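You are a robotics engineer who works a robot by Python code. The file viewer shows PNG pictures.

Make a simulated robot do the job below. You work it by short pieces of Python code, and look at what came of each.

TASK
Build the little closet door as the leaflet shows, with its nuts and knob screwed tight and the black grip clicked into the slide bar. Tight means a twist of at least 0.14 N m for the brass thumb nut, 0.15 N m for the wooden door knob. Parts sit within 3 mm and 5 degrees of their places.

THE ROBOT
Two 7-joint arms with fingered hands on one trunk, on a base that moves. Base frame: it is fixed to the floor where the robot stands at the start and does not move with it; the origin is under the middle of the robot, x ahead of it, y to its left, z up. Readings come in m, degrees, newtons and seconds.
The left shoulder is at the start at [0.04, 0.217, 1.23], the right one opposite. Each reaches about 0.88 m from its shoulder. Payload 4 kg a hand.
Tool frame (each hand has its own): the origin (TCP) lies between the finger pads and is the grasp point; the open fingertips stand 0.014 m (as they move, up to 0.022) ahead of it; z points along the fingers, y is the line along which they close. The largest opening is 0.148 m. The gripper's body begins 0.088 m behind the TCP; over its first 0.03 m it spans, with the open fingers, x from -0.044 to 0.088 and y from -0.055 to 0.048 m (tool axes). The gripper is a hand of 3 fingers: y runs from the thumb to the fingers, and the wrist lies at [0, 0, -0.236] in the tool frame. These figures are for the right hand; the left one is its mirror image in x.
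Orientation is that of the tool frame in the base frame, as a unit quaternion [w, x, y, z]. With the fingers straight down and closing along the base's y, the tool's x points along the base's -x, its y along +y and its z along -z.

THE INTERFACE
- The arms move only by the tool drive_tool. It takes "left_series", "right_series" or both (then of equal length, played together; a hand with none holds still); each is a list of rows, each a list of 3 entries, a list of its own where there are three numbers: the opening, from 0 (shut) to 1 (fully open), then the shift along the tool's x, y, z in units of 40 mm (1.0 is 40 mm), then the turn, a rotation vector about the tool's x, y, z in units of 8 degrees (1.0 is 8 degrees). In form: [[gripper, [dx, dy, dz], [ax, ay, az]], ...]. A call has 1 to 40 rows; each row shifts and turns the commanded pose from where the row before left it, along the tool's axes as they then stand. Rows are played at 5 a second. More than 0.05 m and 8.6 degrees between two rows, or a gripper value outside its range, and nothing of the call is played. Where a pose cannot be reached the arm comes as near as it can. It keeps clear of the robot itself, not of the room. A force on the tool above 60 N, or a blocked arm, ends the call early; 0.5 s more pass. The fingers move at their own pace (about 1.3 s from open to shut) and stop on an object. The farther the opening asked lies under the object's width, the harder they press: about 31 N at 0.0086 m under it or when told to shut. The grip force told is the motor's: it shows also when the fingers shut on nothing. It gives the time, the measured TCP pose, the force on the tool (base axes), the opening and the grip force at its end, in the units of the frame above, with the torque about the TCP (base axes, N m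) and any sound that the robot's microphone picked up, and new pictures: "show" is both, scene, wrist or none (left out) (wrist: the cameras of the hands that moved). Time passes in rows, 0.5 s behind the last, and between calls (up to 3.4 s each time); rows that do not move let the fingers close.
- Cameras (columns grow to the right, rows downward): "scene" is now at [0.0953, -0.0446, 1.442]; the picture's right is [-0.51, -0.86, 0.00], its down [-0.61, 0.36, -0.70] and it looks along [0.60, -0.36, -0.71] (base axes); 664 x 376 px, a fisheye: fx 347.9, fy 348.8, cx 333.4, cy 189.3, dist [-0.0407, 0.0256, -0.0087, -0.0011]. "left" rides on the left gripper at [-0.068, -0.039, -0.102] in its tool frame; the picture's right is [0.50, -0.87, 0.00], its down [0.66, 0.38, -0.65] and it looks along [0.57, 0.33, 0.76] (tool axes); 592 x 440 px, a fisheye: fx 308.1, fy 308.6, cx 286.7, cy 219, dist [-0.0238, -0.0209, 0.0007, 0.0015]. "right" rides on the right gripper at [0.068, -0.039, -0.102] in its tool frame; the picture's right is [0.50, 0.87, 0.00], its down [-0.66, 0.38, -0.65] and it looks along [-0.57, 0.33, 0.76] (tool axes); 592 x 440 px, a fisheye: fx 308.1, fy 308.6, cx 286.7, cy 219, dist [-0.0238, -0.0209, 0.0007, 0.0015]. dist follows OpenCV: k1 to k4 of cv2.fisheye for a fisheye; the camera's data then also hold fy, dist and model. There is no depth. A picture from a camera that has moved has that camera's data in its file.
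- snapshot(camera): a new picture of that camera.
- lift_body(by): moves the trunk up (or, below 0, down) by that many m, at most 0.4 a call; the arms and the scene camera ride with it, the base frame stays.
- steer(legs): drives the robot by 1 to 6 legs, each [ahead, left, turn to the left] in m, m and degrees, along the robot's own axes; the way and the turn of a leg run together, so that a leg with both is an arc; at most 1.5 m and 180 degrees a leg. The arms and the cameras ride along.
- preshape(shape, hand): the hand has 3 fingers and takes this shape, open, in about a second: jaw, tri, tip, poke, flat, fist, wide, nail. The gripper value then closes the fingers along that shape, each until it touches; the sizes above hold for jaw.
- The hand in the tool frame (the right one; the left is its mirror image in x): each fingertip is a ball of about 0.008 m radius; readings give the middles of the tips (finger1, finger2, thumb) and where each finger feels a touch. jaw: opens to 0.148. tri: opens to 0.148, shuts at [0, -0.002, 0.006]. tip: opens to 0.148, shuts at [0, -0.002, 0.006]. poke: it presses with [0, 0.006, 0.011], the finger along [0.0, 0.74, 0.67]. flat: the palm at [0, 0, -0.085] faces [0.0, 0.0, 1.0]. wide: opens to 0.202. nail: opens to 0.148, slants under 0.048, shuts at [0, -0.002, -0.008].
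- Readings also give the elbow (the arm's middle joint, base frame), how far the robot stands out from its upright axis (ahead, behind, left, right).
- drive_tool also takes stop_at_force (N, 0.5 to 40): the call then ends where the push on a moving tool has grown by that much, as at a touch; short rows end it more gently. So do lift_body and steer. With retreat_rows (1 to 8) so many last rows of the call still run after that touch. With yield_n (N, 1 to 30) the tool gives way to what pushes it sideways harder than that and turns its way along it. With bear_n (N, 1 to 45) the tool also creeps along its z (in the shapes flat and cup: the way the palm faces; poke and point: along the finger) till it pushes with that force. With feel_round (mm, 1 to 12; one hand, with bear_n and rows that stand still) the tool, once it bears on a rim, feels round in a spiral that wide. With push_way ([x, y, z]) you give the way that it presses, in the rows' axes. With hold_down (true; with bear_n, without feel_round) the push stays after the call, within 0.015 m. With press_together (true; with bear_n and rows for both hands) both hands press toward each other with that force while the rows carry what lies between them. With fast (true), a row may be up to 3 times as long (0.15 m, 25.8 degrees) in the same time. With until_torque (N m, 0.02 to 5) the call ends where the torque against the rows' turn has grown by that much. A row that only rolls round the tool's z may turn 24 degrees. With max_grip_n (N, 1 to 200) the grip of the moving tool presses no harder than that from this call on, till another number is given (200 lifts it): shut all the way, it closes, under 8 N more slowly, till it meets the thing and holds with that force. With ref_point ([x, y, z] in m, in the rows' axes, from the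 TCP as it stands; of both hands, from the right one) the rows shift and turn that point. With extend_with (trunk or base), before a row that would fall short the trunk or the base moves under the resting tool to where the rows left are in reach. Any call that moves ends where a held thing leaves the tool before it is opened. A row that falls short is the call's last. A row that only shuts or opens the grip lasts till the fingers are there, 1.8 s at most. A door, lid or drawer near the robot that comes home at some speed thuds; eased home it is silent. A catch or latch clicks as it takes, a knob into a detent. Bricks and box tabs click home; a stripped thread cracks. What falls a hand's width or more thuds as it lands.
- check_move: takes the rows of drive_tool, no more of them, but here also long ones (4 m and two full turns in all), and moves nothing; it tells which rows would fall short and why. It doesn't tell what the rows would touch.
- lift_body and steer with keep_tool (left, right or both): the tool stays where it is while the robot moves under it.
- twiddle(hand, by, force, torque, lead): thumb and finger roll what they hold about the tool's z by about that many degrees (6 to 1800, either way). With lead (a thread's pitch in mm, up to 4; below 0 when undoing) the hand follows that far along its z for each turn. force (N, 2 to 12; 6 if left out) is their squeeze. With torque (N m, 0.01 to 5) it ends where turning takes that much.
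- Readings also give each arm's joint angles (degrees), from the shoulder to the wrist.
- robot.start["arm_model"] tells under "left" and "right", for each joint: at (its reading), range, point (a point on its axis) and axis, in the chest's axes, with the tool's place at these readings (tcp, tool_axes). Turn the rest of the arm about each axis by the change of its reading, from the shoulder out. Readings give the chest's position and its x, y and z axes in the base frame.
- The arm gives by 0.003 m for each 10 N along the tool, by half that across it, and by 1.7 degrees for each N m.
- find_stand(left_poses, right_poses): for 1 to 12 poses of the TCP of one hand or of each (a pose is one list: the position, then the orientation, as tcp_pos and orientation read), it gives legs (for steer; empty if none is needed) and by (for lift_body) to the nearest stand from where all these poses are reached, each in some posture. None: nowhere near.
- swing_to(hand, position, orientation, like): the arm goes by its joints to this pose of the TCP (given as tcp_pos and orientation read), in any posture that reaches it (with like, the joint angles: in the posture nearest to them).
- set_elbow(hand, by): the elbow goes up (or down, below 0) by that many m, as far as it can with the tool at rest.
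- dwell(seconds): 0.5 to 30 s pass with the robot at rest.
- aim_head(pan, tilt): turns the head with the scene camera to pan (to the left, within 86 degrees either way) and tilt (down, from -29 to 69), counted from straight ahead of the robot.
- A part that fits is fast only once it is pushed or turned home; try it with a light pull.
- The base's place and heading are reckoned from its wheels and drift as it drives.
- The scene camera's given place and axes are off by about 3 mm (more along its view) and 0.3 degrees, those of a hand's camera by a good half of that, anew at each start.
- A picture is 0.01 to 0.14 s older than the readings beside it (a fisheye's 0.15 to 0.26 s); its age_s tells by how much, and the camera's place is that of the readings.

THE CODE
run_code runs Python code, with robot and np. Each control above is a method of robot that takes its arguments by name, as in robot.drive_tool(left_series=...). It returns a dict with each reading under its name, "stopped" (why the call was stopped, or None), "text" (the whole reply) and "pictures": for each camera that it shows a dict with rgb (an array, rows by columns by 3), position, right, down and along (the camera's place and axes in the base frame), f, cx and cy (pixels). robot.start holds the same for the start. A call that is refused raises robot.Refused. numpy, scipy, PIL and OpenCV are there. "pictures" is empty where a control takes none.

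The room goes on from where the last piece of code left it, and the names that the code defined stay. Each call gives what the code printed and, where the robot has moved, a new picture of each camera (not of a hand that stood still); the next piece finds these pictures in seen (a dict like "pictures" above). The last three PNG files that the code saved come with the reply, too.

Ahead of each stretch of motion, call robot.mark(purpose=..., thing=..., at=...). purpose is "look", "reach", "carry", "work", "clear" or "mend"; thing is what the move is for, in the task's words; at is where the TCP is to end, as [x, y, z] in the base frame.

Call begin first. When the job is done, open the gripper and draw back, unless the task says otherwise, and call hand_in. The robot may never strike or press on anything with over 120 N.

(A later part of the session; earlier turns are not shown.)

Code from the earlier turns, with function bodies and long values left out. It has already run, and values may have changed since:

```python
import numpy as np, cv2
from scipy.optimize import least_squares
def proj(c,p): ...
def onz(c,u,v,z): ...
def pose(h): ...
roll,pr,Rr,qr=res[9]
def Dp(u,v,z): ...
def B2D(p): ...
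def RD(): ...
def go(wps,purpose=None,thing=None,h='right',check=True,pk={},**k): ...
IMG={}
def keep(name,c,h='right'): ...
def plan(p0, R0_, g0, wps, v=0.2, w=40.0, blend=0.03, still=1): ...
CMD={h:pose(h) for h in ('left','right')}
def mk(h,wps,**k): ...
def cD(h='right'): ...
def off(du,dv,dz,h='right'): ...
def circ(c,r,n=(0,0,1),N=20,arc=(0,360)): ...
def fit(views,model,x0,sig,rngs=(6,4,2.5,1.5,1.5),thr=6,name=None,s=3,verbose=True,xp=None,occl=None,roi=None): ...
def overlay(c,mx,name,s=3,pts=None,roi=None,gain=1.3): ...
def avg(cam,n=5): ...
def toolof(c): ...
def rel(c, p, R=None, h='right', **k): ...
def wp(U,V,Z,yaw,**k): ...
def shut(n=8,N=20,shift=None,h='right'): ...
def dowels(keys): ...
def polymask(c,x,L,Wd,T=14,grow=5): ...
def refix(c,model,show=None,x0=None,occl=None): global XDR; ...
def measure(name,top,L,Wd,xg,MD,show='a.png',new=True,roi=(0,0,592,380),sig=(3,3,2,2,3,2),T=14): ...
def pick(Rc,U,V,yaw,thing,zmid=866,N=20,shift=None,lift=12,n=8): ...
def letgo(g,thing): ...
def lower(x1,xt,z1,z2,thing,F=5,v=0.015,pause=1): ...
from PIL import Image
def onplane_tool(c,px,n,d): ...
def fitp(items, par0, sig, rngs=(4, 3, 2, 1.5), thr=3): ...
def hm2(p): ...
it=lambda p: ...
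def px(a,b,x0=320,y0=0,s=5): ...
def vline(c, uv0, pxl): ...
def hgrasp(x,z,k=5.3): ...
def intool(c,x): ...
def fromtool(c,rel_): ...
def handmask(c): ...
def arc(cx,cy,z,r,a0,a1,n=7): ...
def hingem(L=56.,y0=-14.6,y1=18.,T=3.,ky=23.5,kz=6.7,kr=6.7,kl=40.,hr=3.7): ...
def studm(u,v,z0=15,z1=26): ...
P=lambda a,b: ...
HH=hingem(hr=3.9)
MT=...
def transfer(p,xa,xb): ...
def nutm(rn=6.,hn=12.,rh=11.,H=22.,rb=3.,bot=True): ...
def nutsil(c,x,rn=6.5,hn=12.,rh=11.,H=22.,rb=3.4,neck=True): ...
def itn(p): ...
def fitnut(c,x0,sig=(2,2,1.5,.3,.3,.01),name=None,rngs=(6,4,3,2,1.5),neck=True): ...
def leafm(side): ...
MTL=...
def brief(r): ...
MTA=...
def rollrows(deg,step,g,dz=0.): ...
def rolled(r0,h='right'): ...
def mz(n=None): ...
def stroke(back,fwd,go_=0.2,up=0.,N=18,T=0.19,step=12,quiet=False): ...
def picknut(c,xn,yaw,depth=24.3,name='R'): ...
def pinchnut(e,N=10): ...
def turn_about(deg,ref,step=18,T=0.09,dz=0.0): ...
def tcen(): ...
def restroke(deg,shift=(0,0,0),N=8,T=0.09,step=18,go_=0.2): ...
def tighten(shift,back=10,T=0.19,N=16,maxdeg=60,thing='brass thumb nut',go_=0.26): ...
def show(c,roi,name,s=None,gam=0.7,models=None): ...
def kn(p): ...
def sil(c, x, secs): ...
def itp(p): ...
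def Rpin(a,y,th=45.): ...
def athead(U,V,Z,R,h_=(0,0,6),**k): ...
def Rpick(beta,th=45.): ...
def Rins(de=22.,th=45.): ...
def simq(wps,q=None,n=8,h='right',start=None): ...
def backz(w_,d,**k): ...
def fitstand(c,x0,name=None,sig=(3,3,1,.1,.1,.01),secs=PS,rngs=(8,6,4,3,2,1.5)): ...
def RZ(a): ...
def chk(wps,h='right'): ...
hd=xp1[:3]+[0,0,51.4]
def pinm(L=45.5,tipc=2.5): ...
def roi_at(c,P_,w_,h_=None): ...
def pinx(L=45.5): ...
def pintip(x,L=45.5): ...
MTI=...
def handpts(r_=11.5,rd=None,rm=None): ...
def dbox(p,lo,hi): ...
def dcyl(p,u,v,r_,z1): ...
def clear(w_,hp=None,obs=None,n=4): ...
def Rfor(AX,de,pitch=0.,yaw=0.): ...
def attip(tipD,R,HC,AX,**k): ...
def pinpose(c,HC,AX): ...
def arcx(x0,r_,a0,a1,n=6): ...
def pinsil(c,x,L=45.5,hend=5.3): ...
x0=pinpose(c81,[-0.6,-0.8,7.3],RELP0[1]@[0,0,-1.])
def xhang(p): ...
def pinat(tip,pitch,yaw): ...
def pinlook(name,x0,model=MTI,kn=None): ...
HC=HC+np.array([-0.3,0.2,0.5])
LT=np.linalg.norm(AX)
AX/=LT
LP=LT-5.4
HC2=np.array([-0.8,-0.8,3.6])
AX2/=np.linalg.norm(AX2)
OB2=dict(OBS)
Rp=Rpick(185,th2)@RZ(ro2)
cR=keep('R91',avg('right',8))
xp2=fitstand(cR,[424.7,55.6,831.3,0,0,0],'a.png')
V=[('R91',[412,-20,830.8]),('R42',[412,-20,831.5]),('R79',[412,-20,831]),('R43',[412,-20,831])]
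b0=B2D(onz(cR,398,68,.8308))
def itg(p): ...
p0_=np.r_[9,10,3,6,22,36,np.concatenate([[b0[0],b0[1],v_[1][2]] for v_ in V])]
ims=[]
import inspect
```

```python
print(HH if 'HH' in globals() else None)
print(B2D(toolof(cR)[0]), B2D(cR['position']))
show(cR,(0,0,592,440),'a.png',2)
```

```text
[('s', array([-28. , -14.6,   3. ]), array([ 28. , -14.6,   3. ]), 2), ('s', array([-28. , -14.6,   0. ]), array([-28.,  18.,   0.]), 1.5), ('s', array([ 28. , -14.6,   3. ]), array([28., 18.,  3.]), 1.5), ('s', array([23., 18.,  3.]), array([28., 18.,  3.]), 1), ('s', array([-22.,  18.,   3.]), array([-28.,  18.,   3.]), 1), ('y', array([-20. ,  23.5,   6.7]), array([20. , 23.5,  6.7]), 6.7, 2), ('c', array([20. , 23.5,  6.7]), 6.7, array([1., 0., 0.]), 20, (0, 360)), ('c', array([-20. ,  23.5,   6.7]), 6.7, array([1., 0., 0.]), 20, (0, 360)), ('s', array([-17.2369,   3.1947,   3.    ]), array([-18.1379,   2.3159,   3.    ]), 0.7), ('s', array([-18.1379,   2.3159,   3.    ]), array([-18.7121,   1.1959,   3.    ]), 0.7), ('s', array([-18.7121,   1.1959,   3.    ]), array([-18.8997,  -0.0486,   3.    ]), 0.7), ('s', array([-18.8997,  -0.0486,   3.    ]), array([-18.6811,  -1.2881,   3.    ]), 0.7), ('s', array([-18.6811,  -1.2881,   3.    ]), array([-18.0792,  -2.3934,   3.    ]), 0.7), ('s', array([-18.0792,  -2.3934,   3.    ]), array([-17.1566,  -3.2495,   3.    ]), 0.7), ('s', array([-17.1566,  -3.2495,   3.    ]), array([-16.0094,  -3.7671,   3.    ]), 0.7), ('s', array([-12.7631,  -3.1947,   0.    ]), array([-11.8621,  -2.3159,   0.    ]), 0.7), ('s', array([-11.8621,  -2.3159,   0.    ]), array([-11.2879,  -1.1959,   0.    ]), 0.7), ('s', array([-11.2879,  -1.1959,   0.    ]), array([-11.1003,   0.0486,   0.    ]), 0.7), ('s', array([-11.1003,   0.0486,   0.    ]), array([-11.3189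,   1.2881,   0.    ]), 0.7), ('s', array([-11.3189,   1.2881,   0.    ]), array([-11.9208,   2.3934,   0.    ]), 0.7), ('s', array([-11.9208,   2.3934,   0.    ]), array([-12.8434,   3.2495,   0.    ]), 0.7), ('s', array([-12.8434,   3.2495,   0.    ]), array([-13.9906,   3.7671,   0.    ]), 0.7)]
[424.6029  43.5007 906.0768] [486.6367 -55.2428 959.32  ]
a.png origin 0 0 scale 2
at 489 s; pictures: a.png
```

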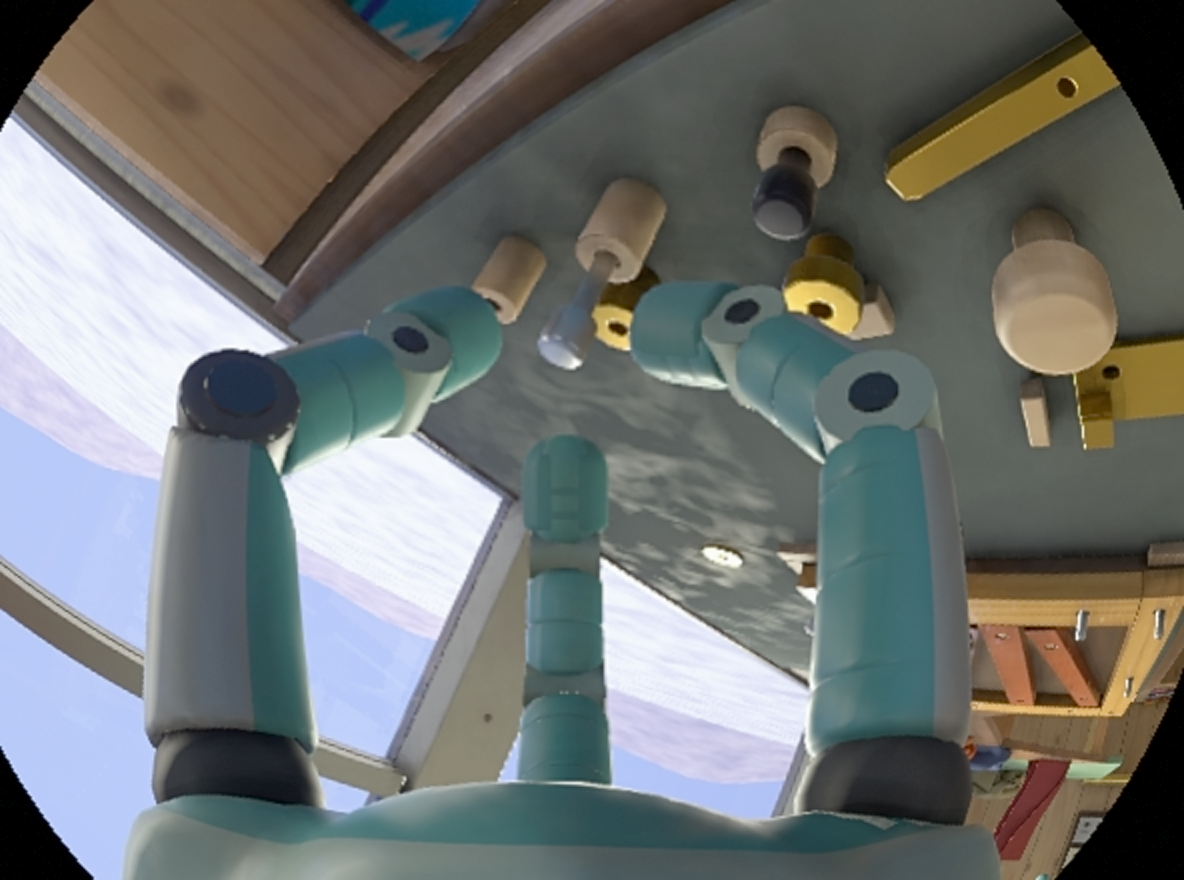

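```python
pt,Rt=toolof(cR)
hd2=np.array([xp2[0],xp2[1],882.5]); print(Rt.T@(Dp(*hd2)-pt)*1000)
wg=athead(*hd2,Rp,HC2)
OB2['grip']=lambda p:dcyl(p,424,1,9,864)
print(clear(wg,handpts(24),OB2,6)); print(clear(wg,handpts(11),OB2,6))
wgr=rel(cR,wg['p'],Rp)
print(B2D(wg['p']),B2D(wgr['p']), np.degrees(np.linalg.norm(Rotation.from_matrix(wgr['R']@CMD['right'][1].T).as_rotvec())) if 'Rotation' in globals() else '')
```

```text
[ 2.0618  0.2125 26.644 ]
[('f11/grip', 2.3), ('f10/grip', 4.3), ('f10/h2', 6.6), ('f12/grip', 17.0), ('f11/N4', 18.0), ('f10/N4', 19.4)]
[('f10/h2', 8.8), ('f11/grip', 12.4), ('th0/h2', 15.9), ('f10/grip', 16.2), ('f20/h2', 18.8), ('f20/N3', 21.3)]
[423.4718  53.2698 885.0189] [424.223   51.2053 883.4762] 
at 489 s; pictures: none, as the robot has not moved
```

```python
print(clear(wg,handpts(20),OB2,3))
wgr['g']=0.18
r=go([wgr],'reach','hinge pin',pk=dict(v=0.06,still=2),stop_at_force=4)
c=keep('R92',avg('right',8)); pt,Rt=toolof(c)
x=fitstand(c,xp2,'a.png'); print(Rt.T@(Dp(x[0],x[1],x[2]+51.75)-pt)*1000, Rt.T@RD()@[0,0,-1])
show(c,(200,80,400,260),'b.png')
```

```text
[('f11/grip', 5.5), ('f10/h2', 6.2), ('f10/grip', 7.9)]
right t=490.5 D=[423.6  50.1 882.9] yaw=23.43 lean=[-2.53 30.66] gap=27.3 gf=0.0 Fuvz=[ 0.   0.  -0.7] Muvz=[-0.02 -0.01  0.01] q=[101, 131, -124, 126, -148, 55, 103] elz=1.17
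   tips [[19.1, 11.0, 5.0], [-18.7, 11.6, 5.6], [-0.2, -21.4, 6.3]]
  | right_mean force: [0.07, -0.03, -0.1]
fit [424.77  55.21 830.7    0.01  -0.04  -0.  ] sd [0.18 0.29 0.21 0.1  0.09 0.01] n 104 med 0.28
[-2.2289 -1.5561  3.7551] [0.5215 0.1331 0.8428]
b.png origin 200 80 scale 6.0
at 491 s; pictures: scene, right, a.png, b.png
```

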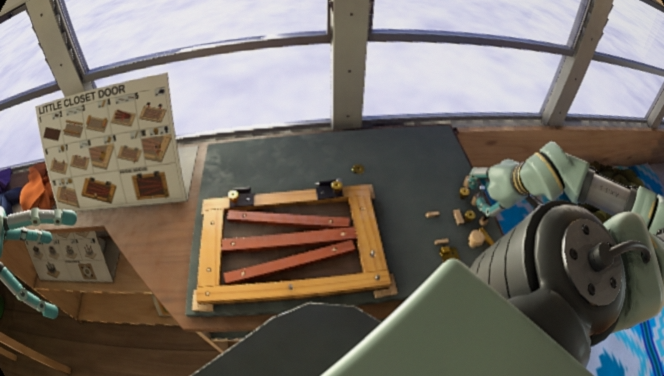

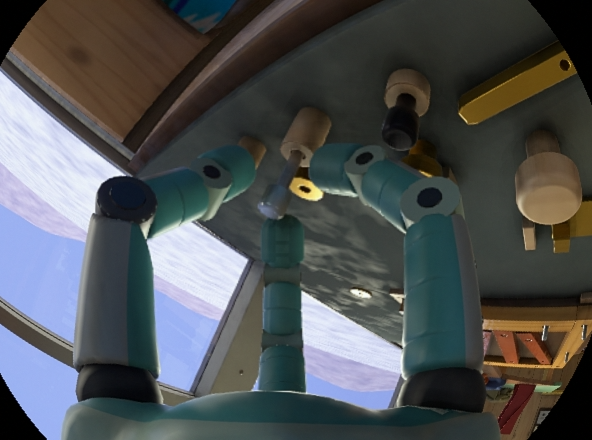

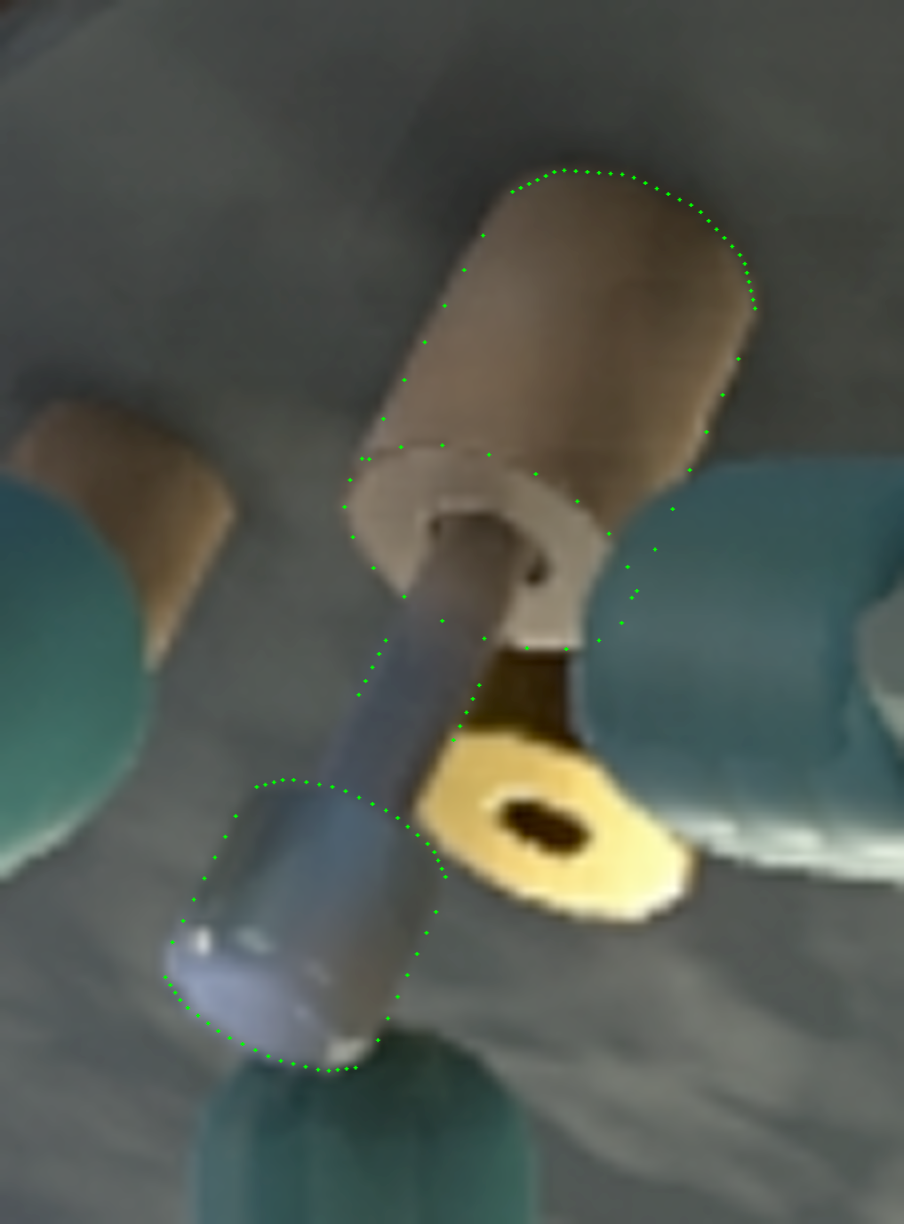

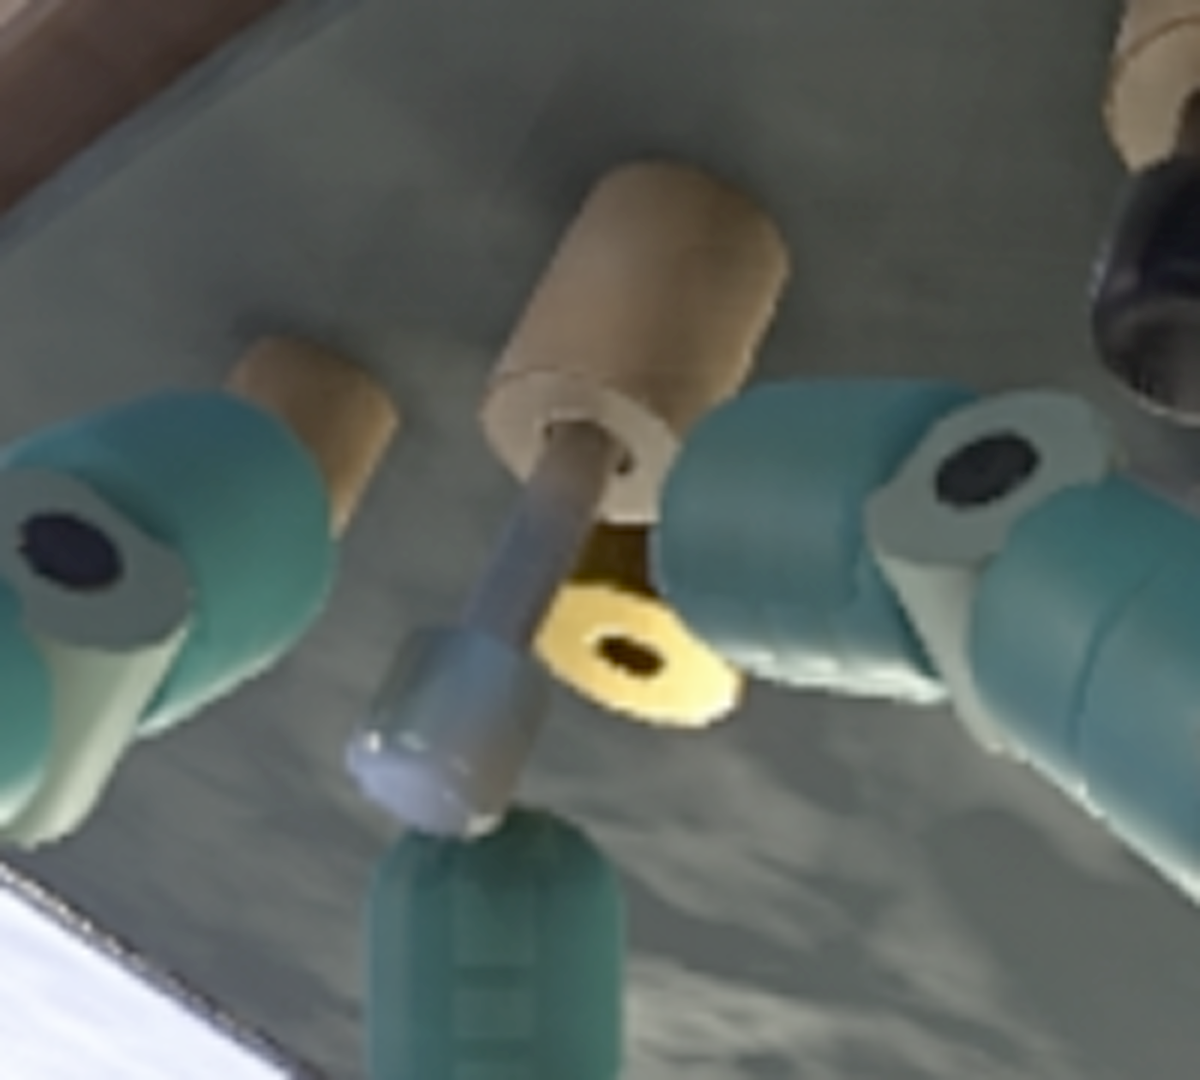

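```python
robot.mark(purpose='reach',thing='hinge pin',at=[float(x) for x in pose('right')[0]])
r=shut(n=5,N=8,shift=(-1.1,-0.6,0.1))
c=keep('R93',avg('right',8)); show(c,(200,80,400,260),'b.png')
```

```text
right t=492.3 D=[425.3  50.5 883.8] yaw=23.43 lean=[-2.53 30.66] gap=7.4 gf=6.0 Fuvz=[-0.3 -0.5 -0.5] Muvz=[ 0.   -0.01  0.  ] q=[101, 131, -124, 126, -148, 55, 102] elz=1.17
   tips [[8.7, 4.5, 6.0], [-10.2, 7.1, 6.4], [-0.2, -13.3, 5.7]]
  | right_touch: [[0.0034, 0.0023, 0.0063], [-0.0062, 0.0028, 0.0049], [-0.0007, -0.0069, 0.0045]]
b.png origin 200 80 scale 6.0
at 492 s; pictures: scene, right, b.png
```

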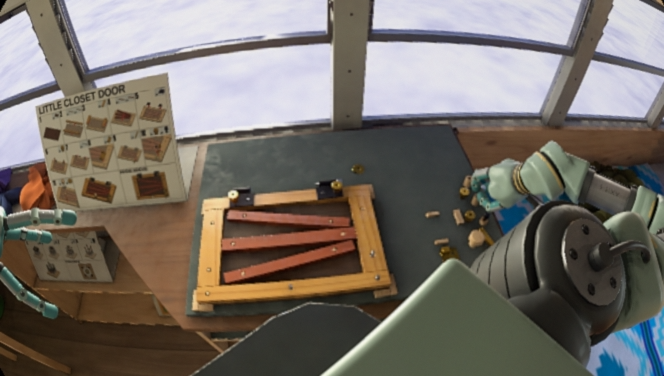

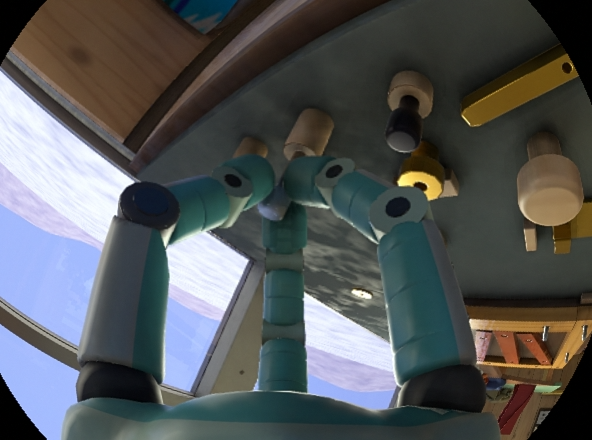

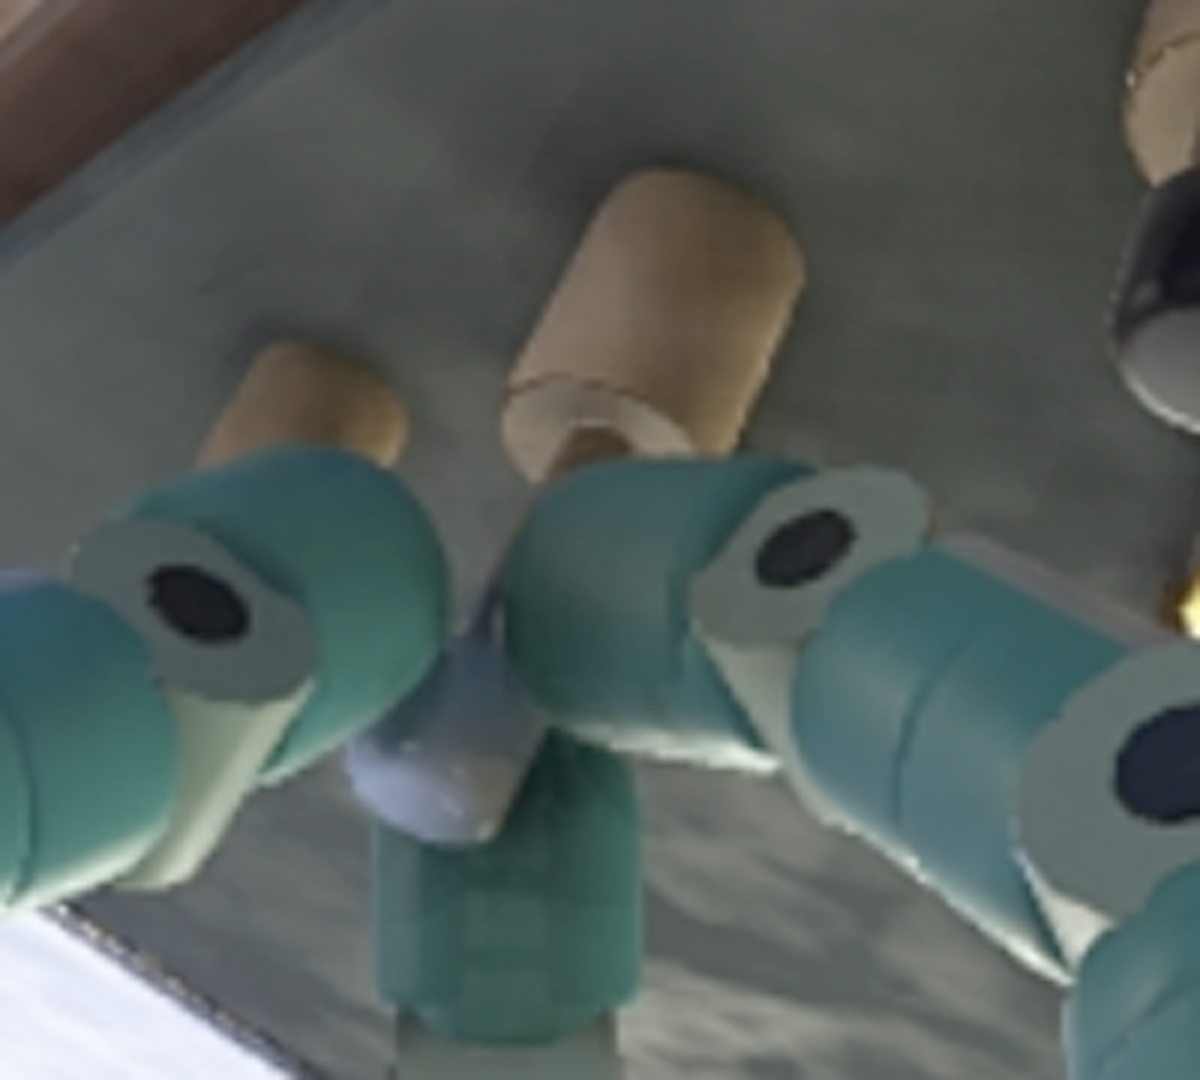

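```python
r=go([dict(p=off(0,0,42),R=CMD['right'][1])],'carry','hinge pin',pk=dict(v=0.05,still=1),stop_at_force=5)
c=keep('R94',avg('right',8)); show(c,(200,80,400,260),'b.png')
```

```text
right t=494.6 D=[425.8  51.2 924.9] yaw=23.46 lean=[-2.43 30.72] gap=5.1 gf=5.9 Fuvz=[ 0.5 -0.3  0.2] Muvz=[-0.01  0.01 -0.02] q=[96, 131, -114, 129, -142, 59, 100] elz=1.20
   tips [[7.9, 4.0, 5.5], [-10.6, 6.2, 7.0], [0.9, -12.9, 6.8]]
  | right_touch: [[0.0034, 0.0007, 0.0063], [-0.0072, 0.0015, 0.0063], [-0.0015, -0.0085, 0.006]]
b.png origin 200 80 scale 6.0
at 495 s; pictures: scene, right, b.png
```

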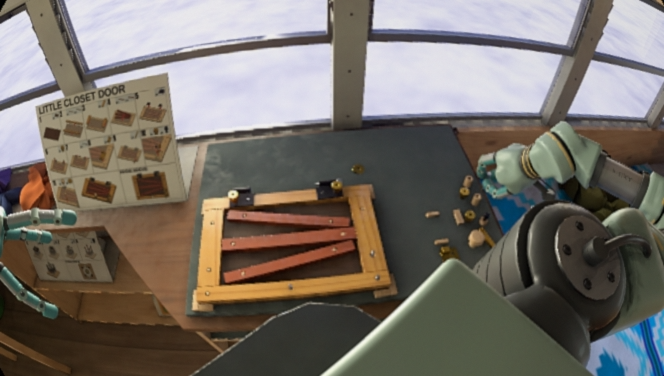

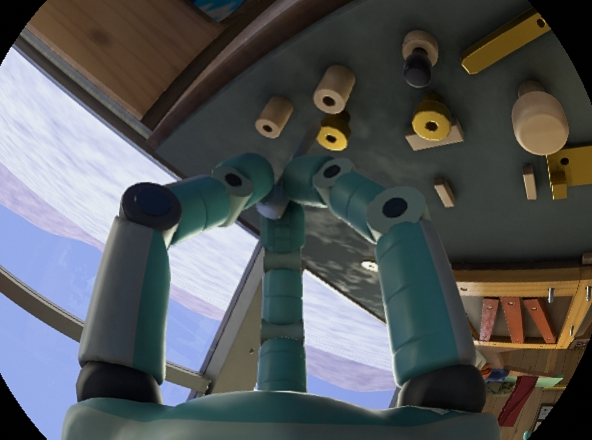

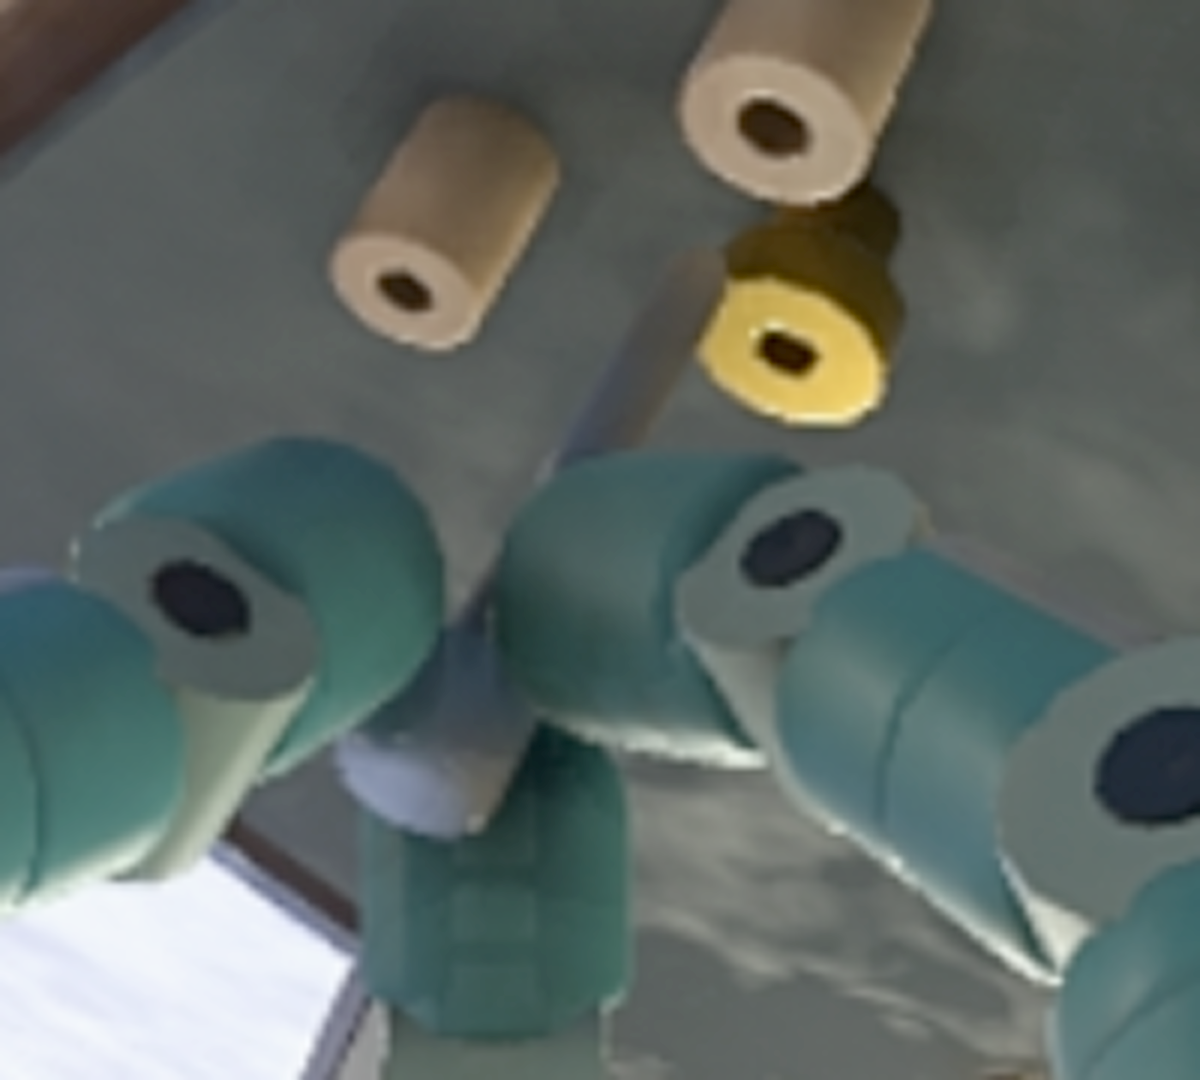

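```python
c=IMG['R94']; pt,Rt=toolof(c)
def tpx(c,v): 
    pt,Rt=toolof(c); return proj(c,np.array([pt+Rt@np.array(v,float)/1000]))[0]
for nm,h_,a_,L_ in (('old',HC,AX,LT),('new',np.array([-1.2,-1.1,3.7]),AX2,51.75)):
    print(nm,tpx(c,h_+L_*a_).round(1),tpx(c,h_-5.3*a_).round(1))
x0=pinpose(c,np.array([-1.2,-1.1,3.5]),AX2)
x=fit(c,pinsil(c,x0,46.4),x0,[0.7,0.7,0.7,0.01,3,3],rngs=(6,4,3,2,1.5),thr=3)
h_,Rr=intool(c,x); print(h_,-Rr[:,0], h_-51.8*Rr[:,0])
overlay(c,[(pinsil(c,x,46.4),x)],'a.png',roi=(250,100,350,230),gain=1.8)
print([k for k in IMG][-14:])
```

```text
Traceback (most recent call last):
  File "code189", line 1, in <module>
    c=IMG['R94']; pt,Rt=toolof(c)
                        ~~~~~~^^^
  File "code49", line 8, in toolof
    R=Rcam(c)@CAMR.T; return c['position']-R@CAMP,R
      ~~~~^^^
  File "code2", line 6, in Rcam
    R=np.array([c['right'],c['down'],c['along']],float).T
                ~^^^^^^^^^
TypeError: tuple indices must be integers or slices, not str
at 495 s; pictures: none, as the robot has not moved
```

```python
print(type(IMG['R94']),[type(a) for a in IMG['R94']])
def im(n): return [a for a in IMG[n] if isinstance(a,dict) and 'rgb' in a][0]
c=im('R94'); pt,Rt=toolof(c)
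def tpx(c,v): 
    pt,Rt=toolof(c); return proj(c,np.array([pt+Rt@np.array(v,float)/1000]))[0]
for nm,h_,a_,L_ in (('old',HC,AX,LT),('new',np.array([-1.2,-1.1,3.7]),AX2,51.75)):
    print(nm,tpx(c,h_+L_*a_).round(1),tpx(c,h_-5.3*a_).round(1))
x0=pinpose(c,np.array([-1.2,-1.1,3.5]),AX2)
x=fit(c,pinsil(c,x0,46.4),x0,[0.7,0.7,0.7,0.01,3,3],rngs=(6,4,3,2,1.5),thr=3)
h_,Rr=intool(c,x); print(h_,-Rr[:,0], h_-51.8*Rr[:,0])
overlay(c,[(pinsil(c,x,46.4),x)],'a.png',roi=(250,100,350,230),gain=1.8)
print([k for k in IMG][-14:])
```

```text
<class 'tuple'> [<class 'dict'>, <class 'tuple'>]
old [315.8 118.7] [271.5 212.3]
new [315.8 118.6] [271.5 211.3]
fit [ 425.6    56.82  925.7     0.    -92.2  -137.39] sd [0.3  0.5  0.25 0.01 0.41 2.88] n 61 med 0.24
[-2.6349 -1.6379  2.7292] [0.5326 0.1676 0.8296] [24.9512  7.0446 45.7043]
['R81', 'R82', 'R83', 'R84', 'R85', 'R86', 'R87', 'R88', 'R89', 'R90', 'R91', 'R92', 'R93', 'R94']
at 495 s; pictures: a.png
```

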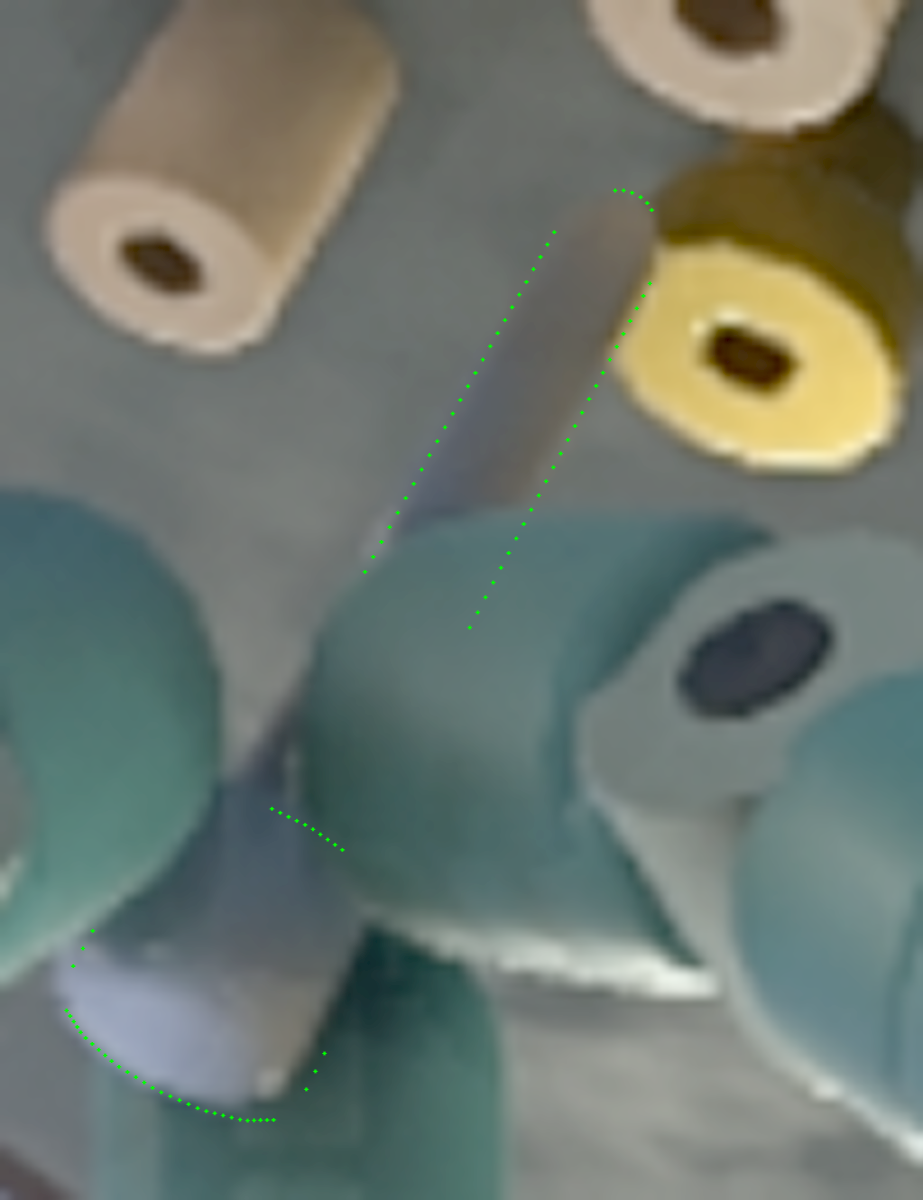

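```python
def axfrom(c,HC_,uv,L):
    pt,Rt=toolof(c)
    f=lambda a:tpx(c,np.array(HC_)+L*np.r_[a,np.sqrt(1-a@a)])-uv
    a=least_squares(f,np.array([.52,.13])).x; return np.r_[a,np.sqrt(1-a@a)]
HCn=np.array([-2.4,-1.6,3.5])
for L in (51,51.75,52.7,53.5):
    a=axfrom(c,HCn,np.array([317.5,122.3]),L); print(L,a.round(3),(HCn+L*a).round(1),np.degrees(np.arccos(a[2])).round(1))
print(tpx(c,HCn-5.3*a), tpx(im('R92'),np.array([-2.23,-1.56,3.76])-5.3*np.array([.5215,.133,.843])))
for n in ['R86','R87','R88']:
    show(im(n),(250,90,360,230),n+'.png',6)
```

```text
51 [0.536 0.169 0.827] [24.9  7.  45.7] 34.2
51.75 [0.522 0.173 0.835] [24.6  7.3 46.7] 33.3
52.7 [0.505 0.177 0.845] [24.2  7.7 48. ] 32.3
53.5 [0.491 0.181 0.852] [23.9  8.1 49.1] 31.5
[268.7224 212.6136] [269.3762 212.3992]
R86.png origin 250 90 scale 6
R87.png origin 250 90 scale 6
R88.png origin 250 90 scale 6
at 495 s; pictures: R86.png, R87.png, R88.png
```

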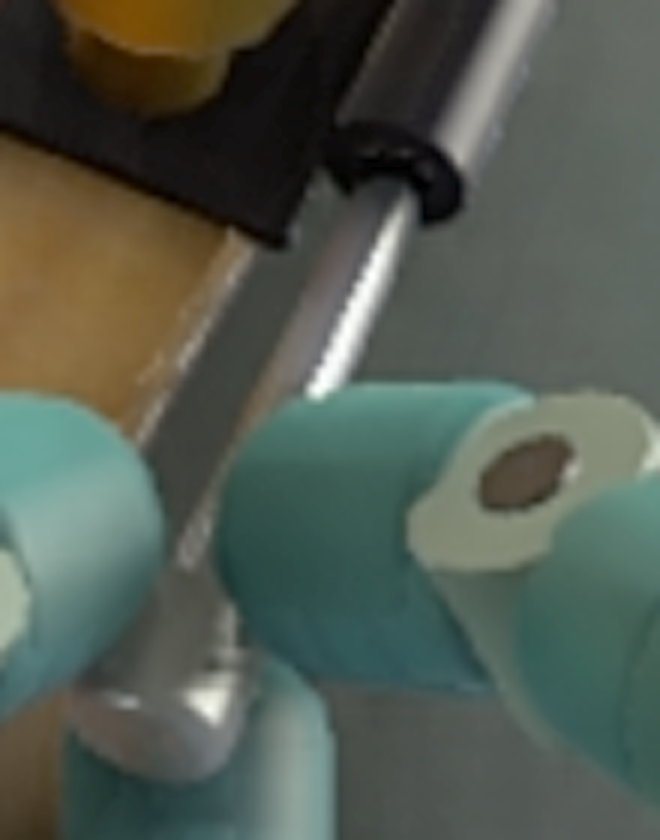

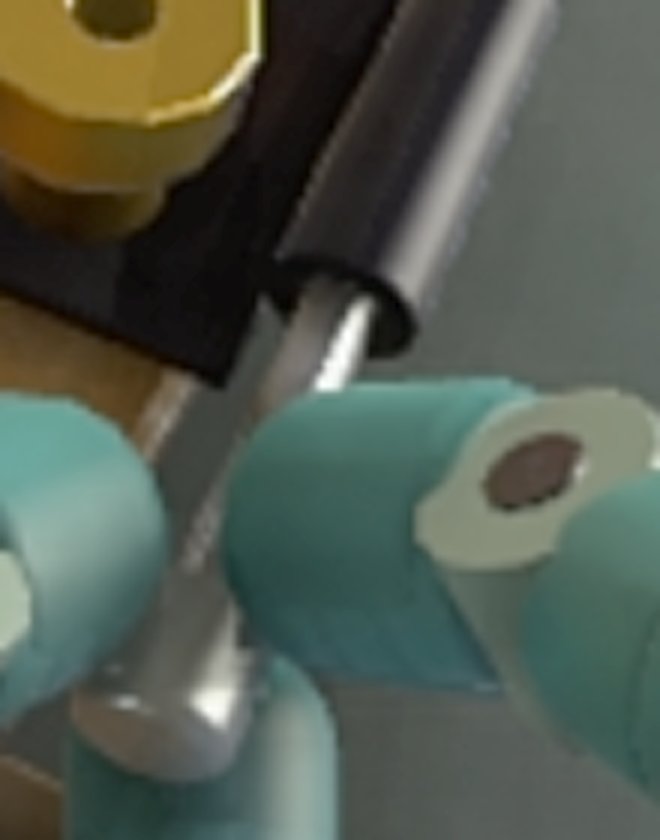

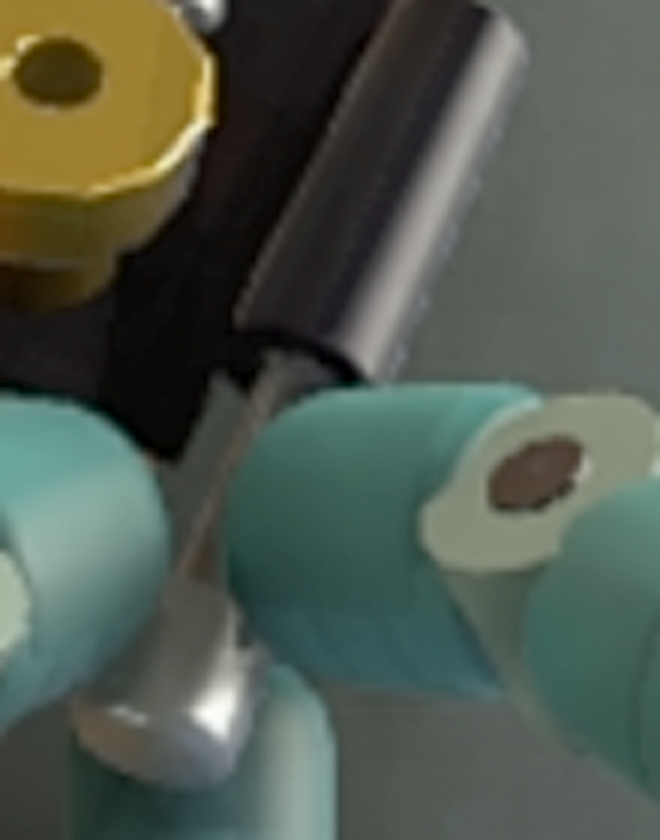

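```python
HC_old,AX_old,LT_old=HC.copy(),AX.copy(),LT
HC=HCn.copy(); LT=53.0; LP=LT-5.4; AX=axfrom(c,HC,np.array([317.5,122.3]),LT); print(AX)
def attip2(tipD,R,**k): return dict(p=Dp(*tipD)-R@(HC+LT*AX)/1000,R=R,**k)
Rl=Rfor(AX,26,-4,0)
for tip in ((-66,129,880),(-73,128.5,860.6),(-100,128.5,860.6)):
    w_=attip2(tip,Rl); print(B2D(w_['p']).round(1),clear(w_,handpts(12),OB2,4))
w1=attip2((150,140,930),Rl); w2=attip2((-64,129,876),Rl)
print(B2D(w1['p']),B2D(w2['p']))
p,R=CMD['right']; seq=plan(p,R,0,[w1,w2],v=0.2,w=38.,blend=0.08)
print(len(seq))
for p_,R_,g_ in seq[::2]:
    print(B2D(p_).round(0),B2D(p_+R_@(HC+LT*AX)/1000).round(0),clear(dict(p=p_,R=R_),handpts(12),OB2,1))
rows=mk('right',[w1,w2],v=0.2,w=38.,blend=0.08); print(robot.check_move(right_series=rows)['text'][:300])
```

```text
[0.4994 0.1785 0.8478]
[-11.9 131.5 887.3] [('f20/door', 16.0), ('f21/door', 21.3), ('th0/door', 22.4), ('f22/kn1', 28.3)]
[-18.9 131.  867.9] [('th0/door', 3.0), ('f20/door', 5.4), ('f22/mat', 10.1), ('f21/mat', 10.1)]
[-45.9 131.  867.9] [('th0/door', 3.0), ('f20/door', 5.4), ('f10/kn-1', 9.2), ('f22/mat', 10.1)]
[204.1067 142.4819 937.2864] [ -9.8933 131.4819 883.2864]
24
[419.  54. 926.] [415.  56. 871.] [('f10/h2', 49.5)]
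[394.  64. 927.] [385.  59. 874.] [('f10/N3', 54.5)]
[369.  75. 928.] [353.  62. 878.] [('th0/N3', 57.0)]
[344.  85. 930.] [321.  67. 884.] [('th0/N3', 65.3)]
[319.  95. 931.] [288.  75. 891.] [('th0/N3', 81.2)]
[294. 105. 932.] [256.  85. 899.] [('f20/mat', 82.8)]
[269. 115. 934.] [225.  97. 908.] [('f20/mat', 82.4)]
[240. 125. 934.] [190. 112. 916.] [('f20/mat', 81.1)]
[197. 135. 931.] [145. 127. 920.] [('f20/door', 60.1)]
[124. 138. 917.] [ 70. 136. 910.] [('f20/nut1', 28.1)]
[ 48. 134. 898.] [ -7. 132. 891.] [('f21/kn1', 13.8)]
[-10. 131. 883.] [-64. 129. 876.] [('f20/door', 12.9)]
every row is in reach
right fingertips at the last pose, as now bent (base frame): [[0.719, -0.137, 0.887], [0.717, -0.146, 0.871], [0.7, -0.138, 0.883]]
(wps, q=None, n=8, h='right', start=None)
at 495 s; pictures: scene
```

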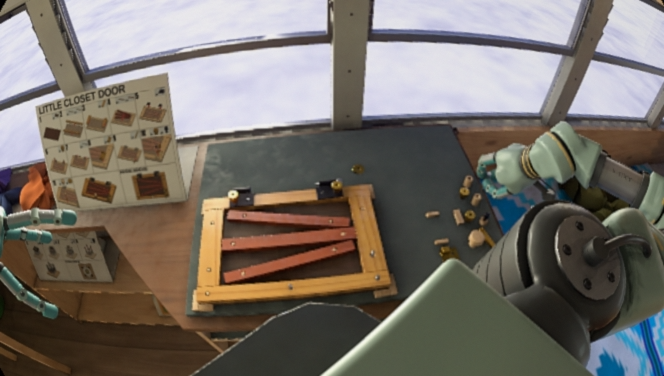

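```python
simq([w1,w2,attip2((-100,128.5,860.6),Rl)])
r=go([w1,w2],'carry','hinge pin',pk=dict(v=0.2,w=38.,blend=0.08,still=2))
c=keep('R95',avg('right',10)); show(c,(230,40,400,240),'b.png',6)
```

```text
[204. 142. 937.] [-64, 114, 0, 70, -3, 84, 117] err 1.3 0.4 elbow [ 392.    4. 1269.] wrist [ 395.  195. 1065.]
   [-10. 131. 883.] [-64, 139, 0, 96, 44, 46, 114] err 42.4 9.8 elbow [ 248.   43. 1325.] wrist [ 178.  145. 1074.]
   [-46. 131. 868.] [-64, 145, 0, 98, 53, 42, 111] err 58.1 12.4 elbow [ 212.   43. 1335.] wrist [ 140.  135. 1081.]
right t=499.8 D=[ -9.3 129.1 882.2] yaw=-81.67 lean=[-46.56 -13.54] gap=6.0 gf=6.0 Fuvz=[-0.8  0.2 -0.4] Muvz=[-0.01 -0.    0.06] q=[81, 61, -120, 80, -19, 49, 155] elz=1.18
   tips [[8.4, 3.9, 6.1], [-10.6, 6.2, 7.0], [0.5, -11.9, 6.1]]
  | right_mean force: [0.19, -0.04, -0.47]
  | right_touch: [[0.0047, 0.0011, 0.0054], [-0.0059, 0.0019, 0.0048], [-0.0006, -0.0069, 0.0062]]
b.png origin 230 40 scale 6
at 500 s; pictures: scene, right, b.png
```

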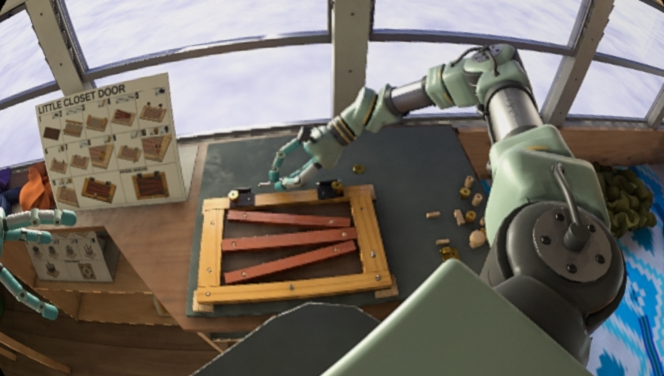

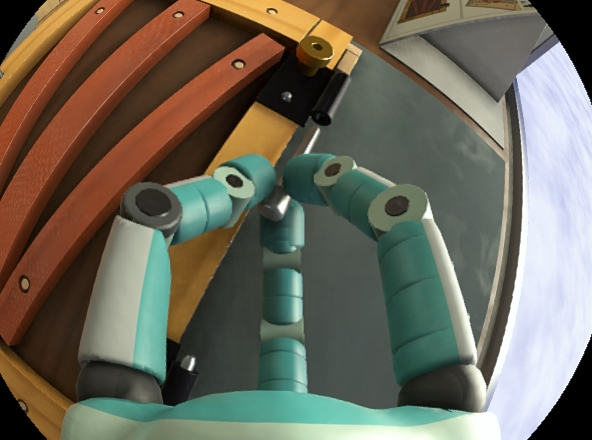

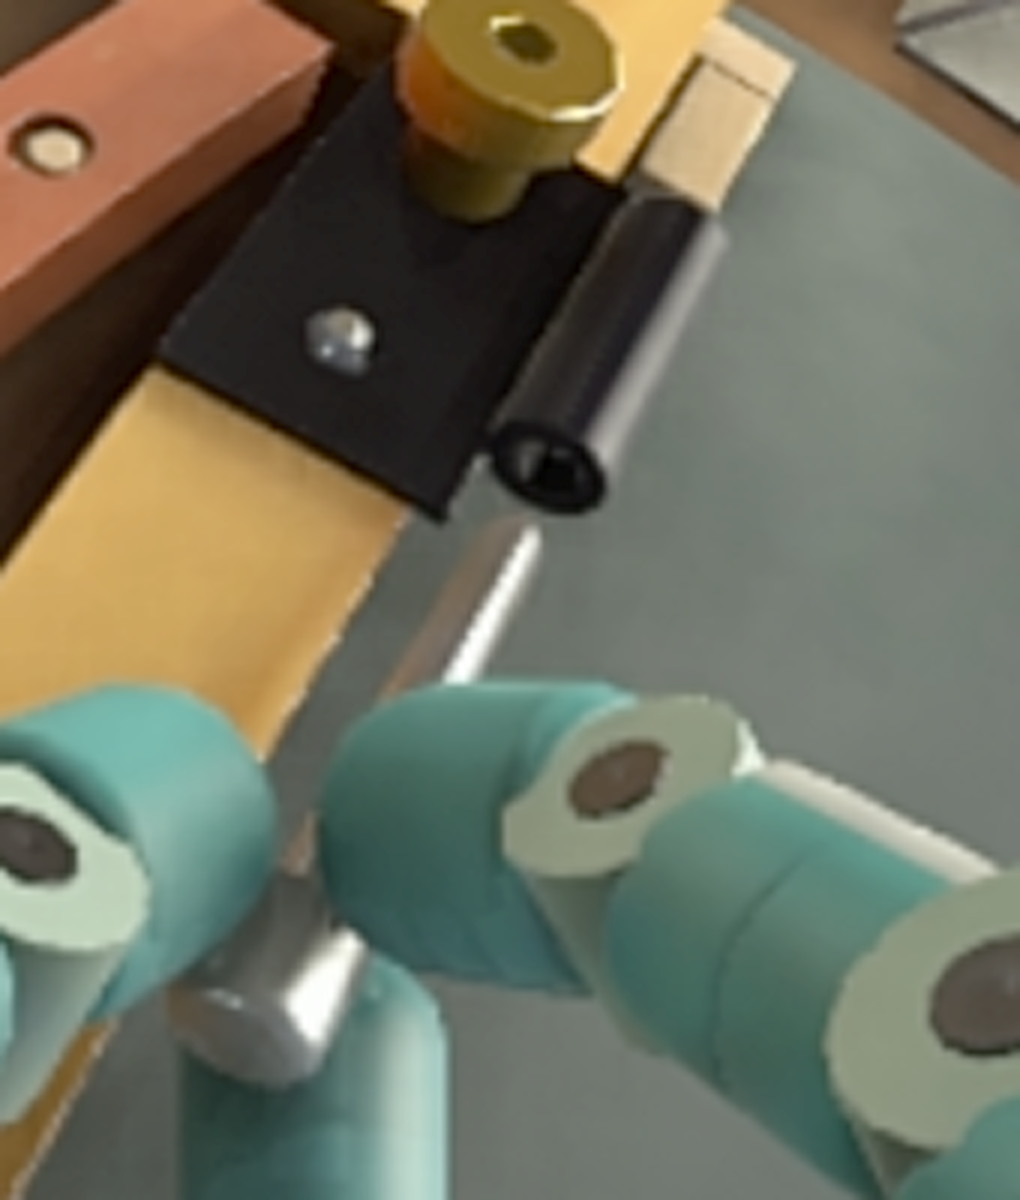

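```python
cS=keep('S95',avg('scene',14)); cL=keep('L95',avg('left',14)); c=im('R95')
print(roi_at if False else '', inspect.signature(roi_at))
for nm,cc in (('a.png',cS),('b.png',cL)):
    uv=proj(cc,np.array([Dp(-55,128,872)]))[0]; print(uv)
    show(cc,(int(uv[0]-45),int(uv[1]-32),int(uv[0]+45),int(uv[1]+32)),nm,13)
print(B2D(cS['position']),B2D(cL['position']),B2D(c['position']))
print(len(MT),len(MTL),len(MTA),len(MTI))
```

```text
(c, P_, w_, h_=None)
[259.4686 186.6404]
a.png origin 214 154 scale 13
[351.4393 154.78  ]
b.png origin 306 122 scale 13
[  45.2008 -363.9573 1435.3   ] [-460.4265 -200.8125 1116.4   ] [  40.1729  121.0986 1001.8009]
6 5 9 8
at 500 s; pictures: a.png, b.png
```

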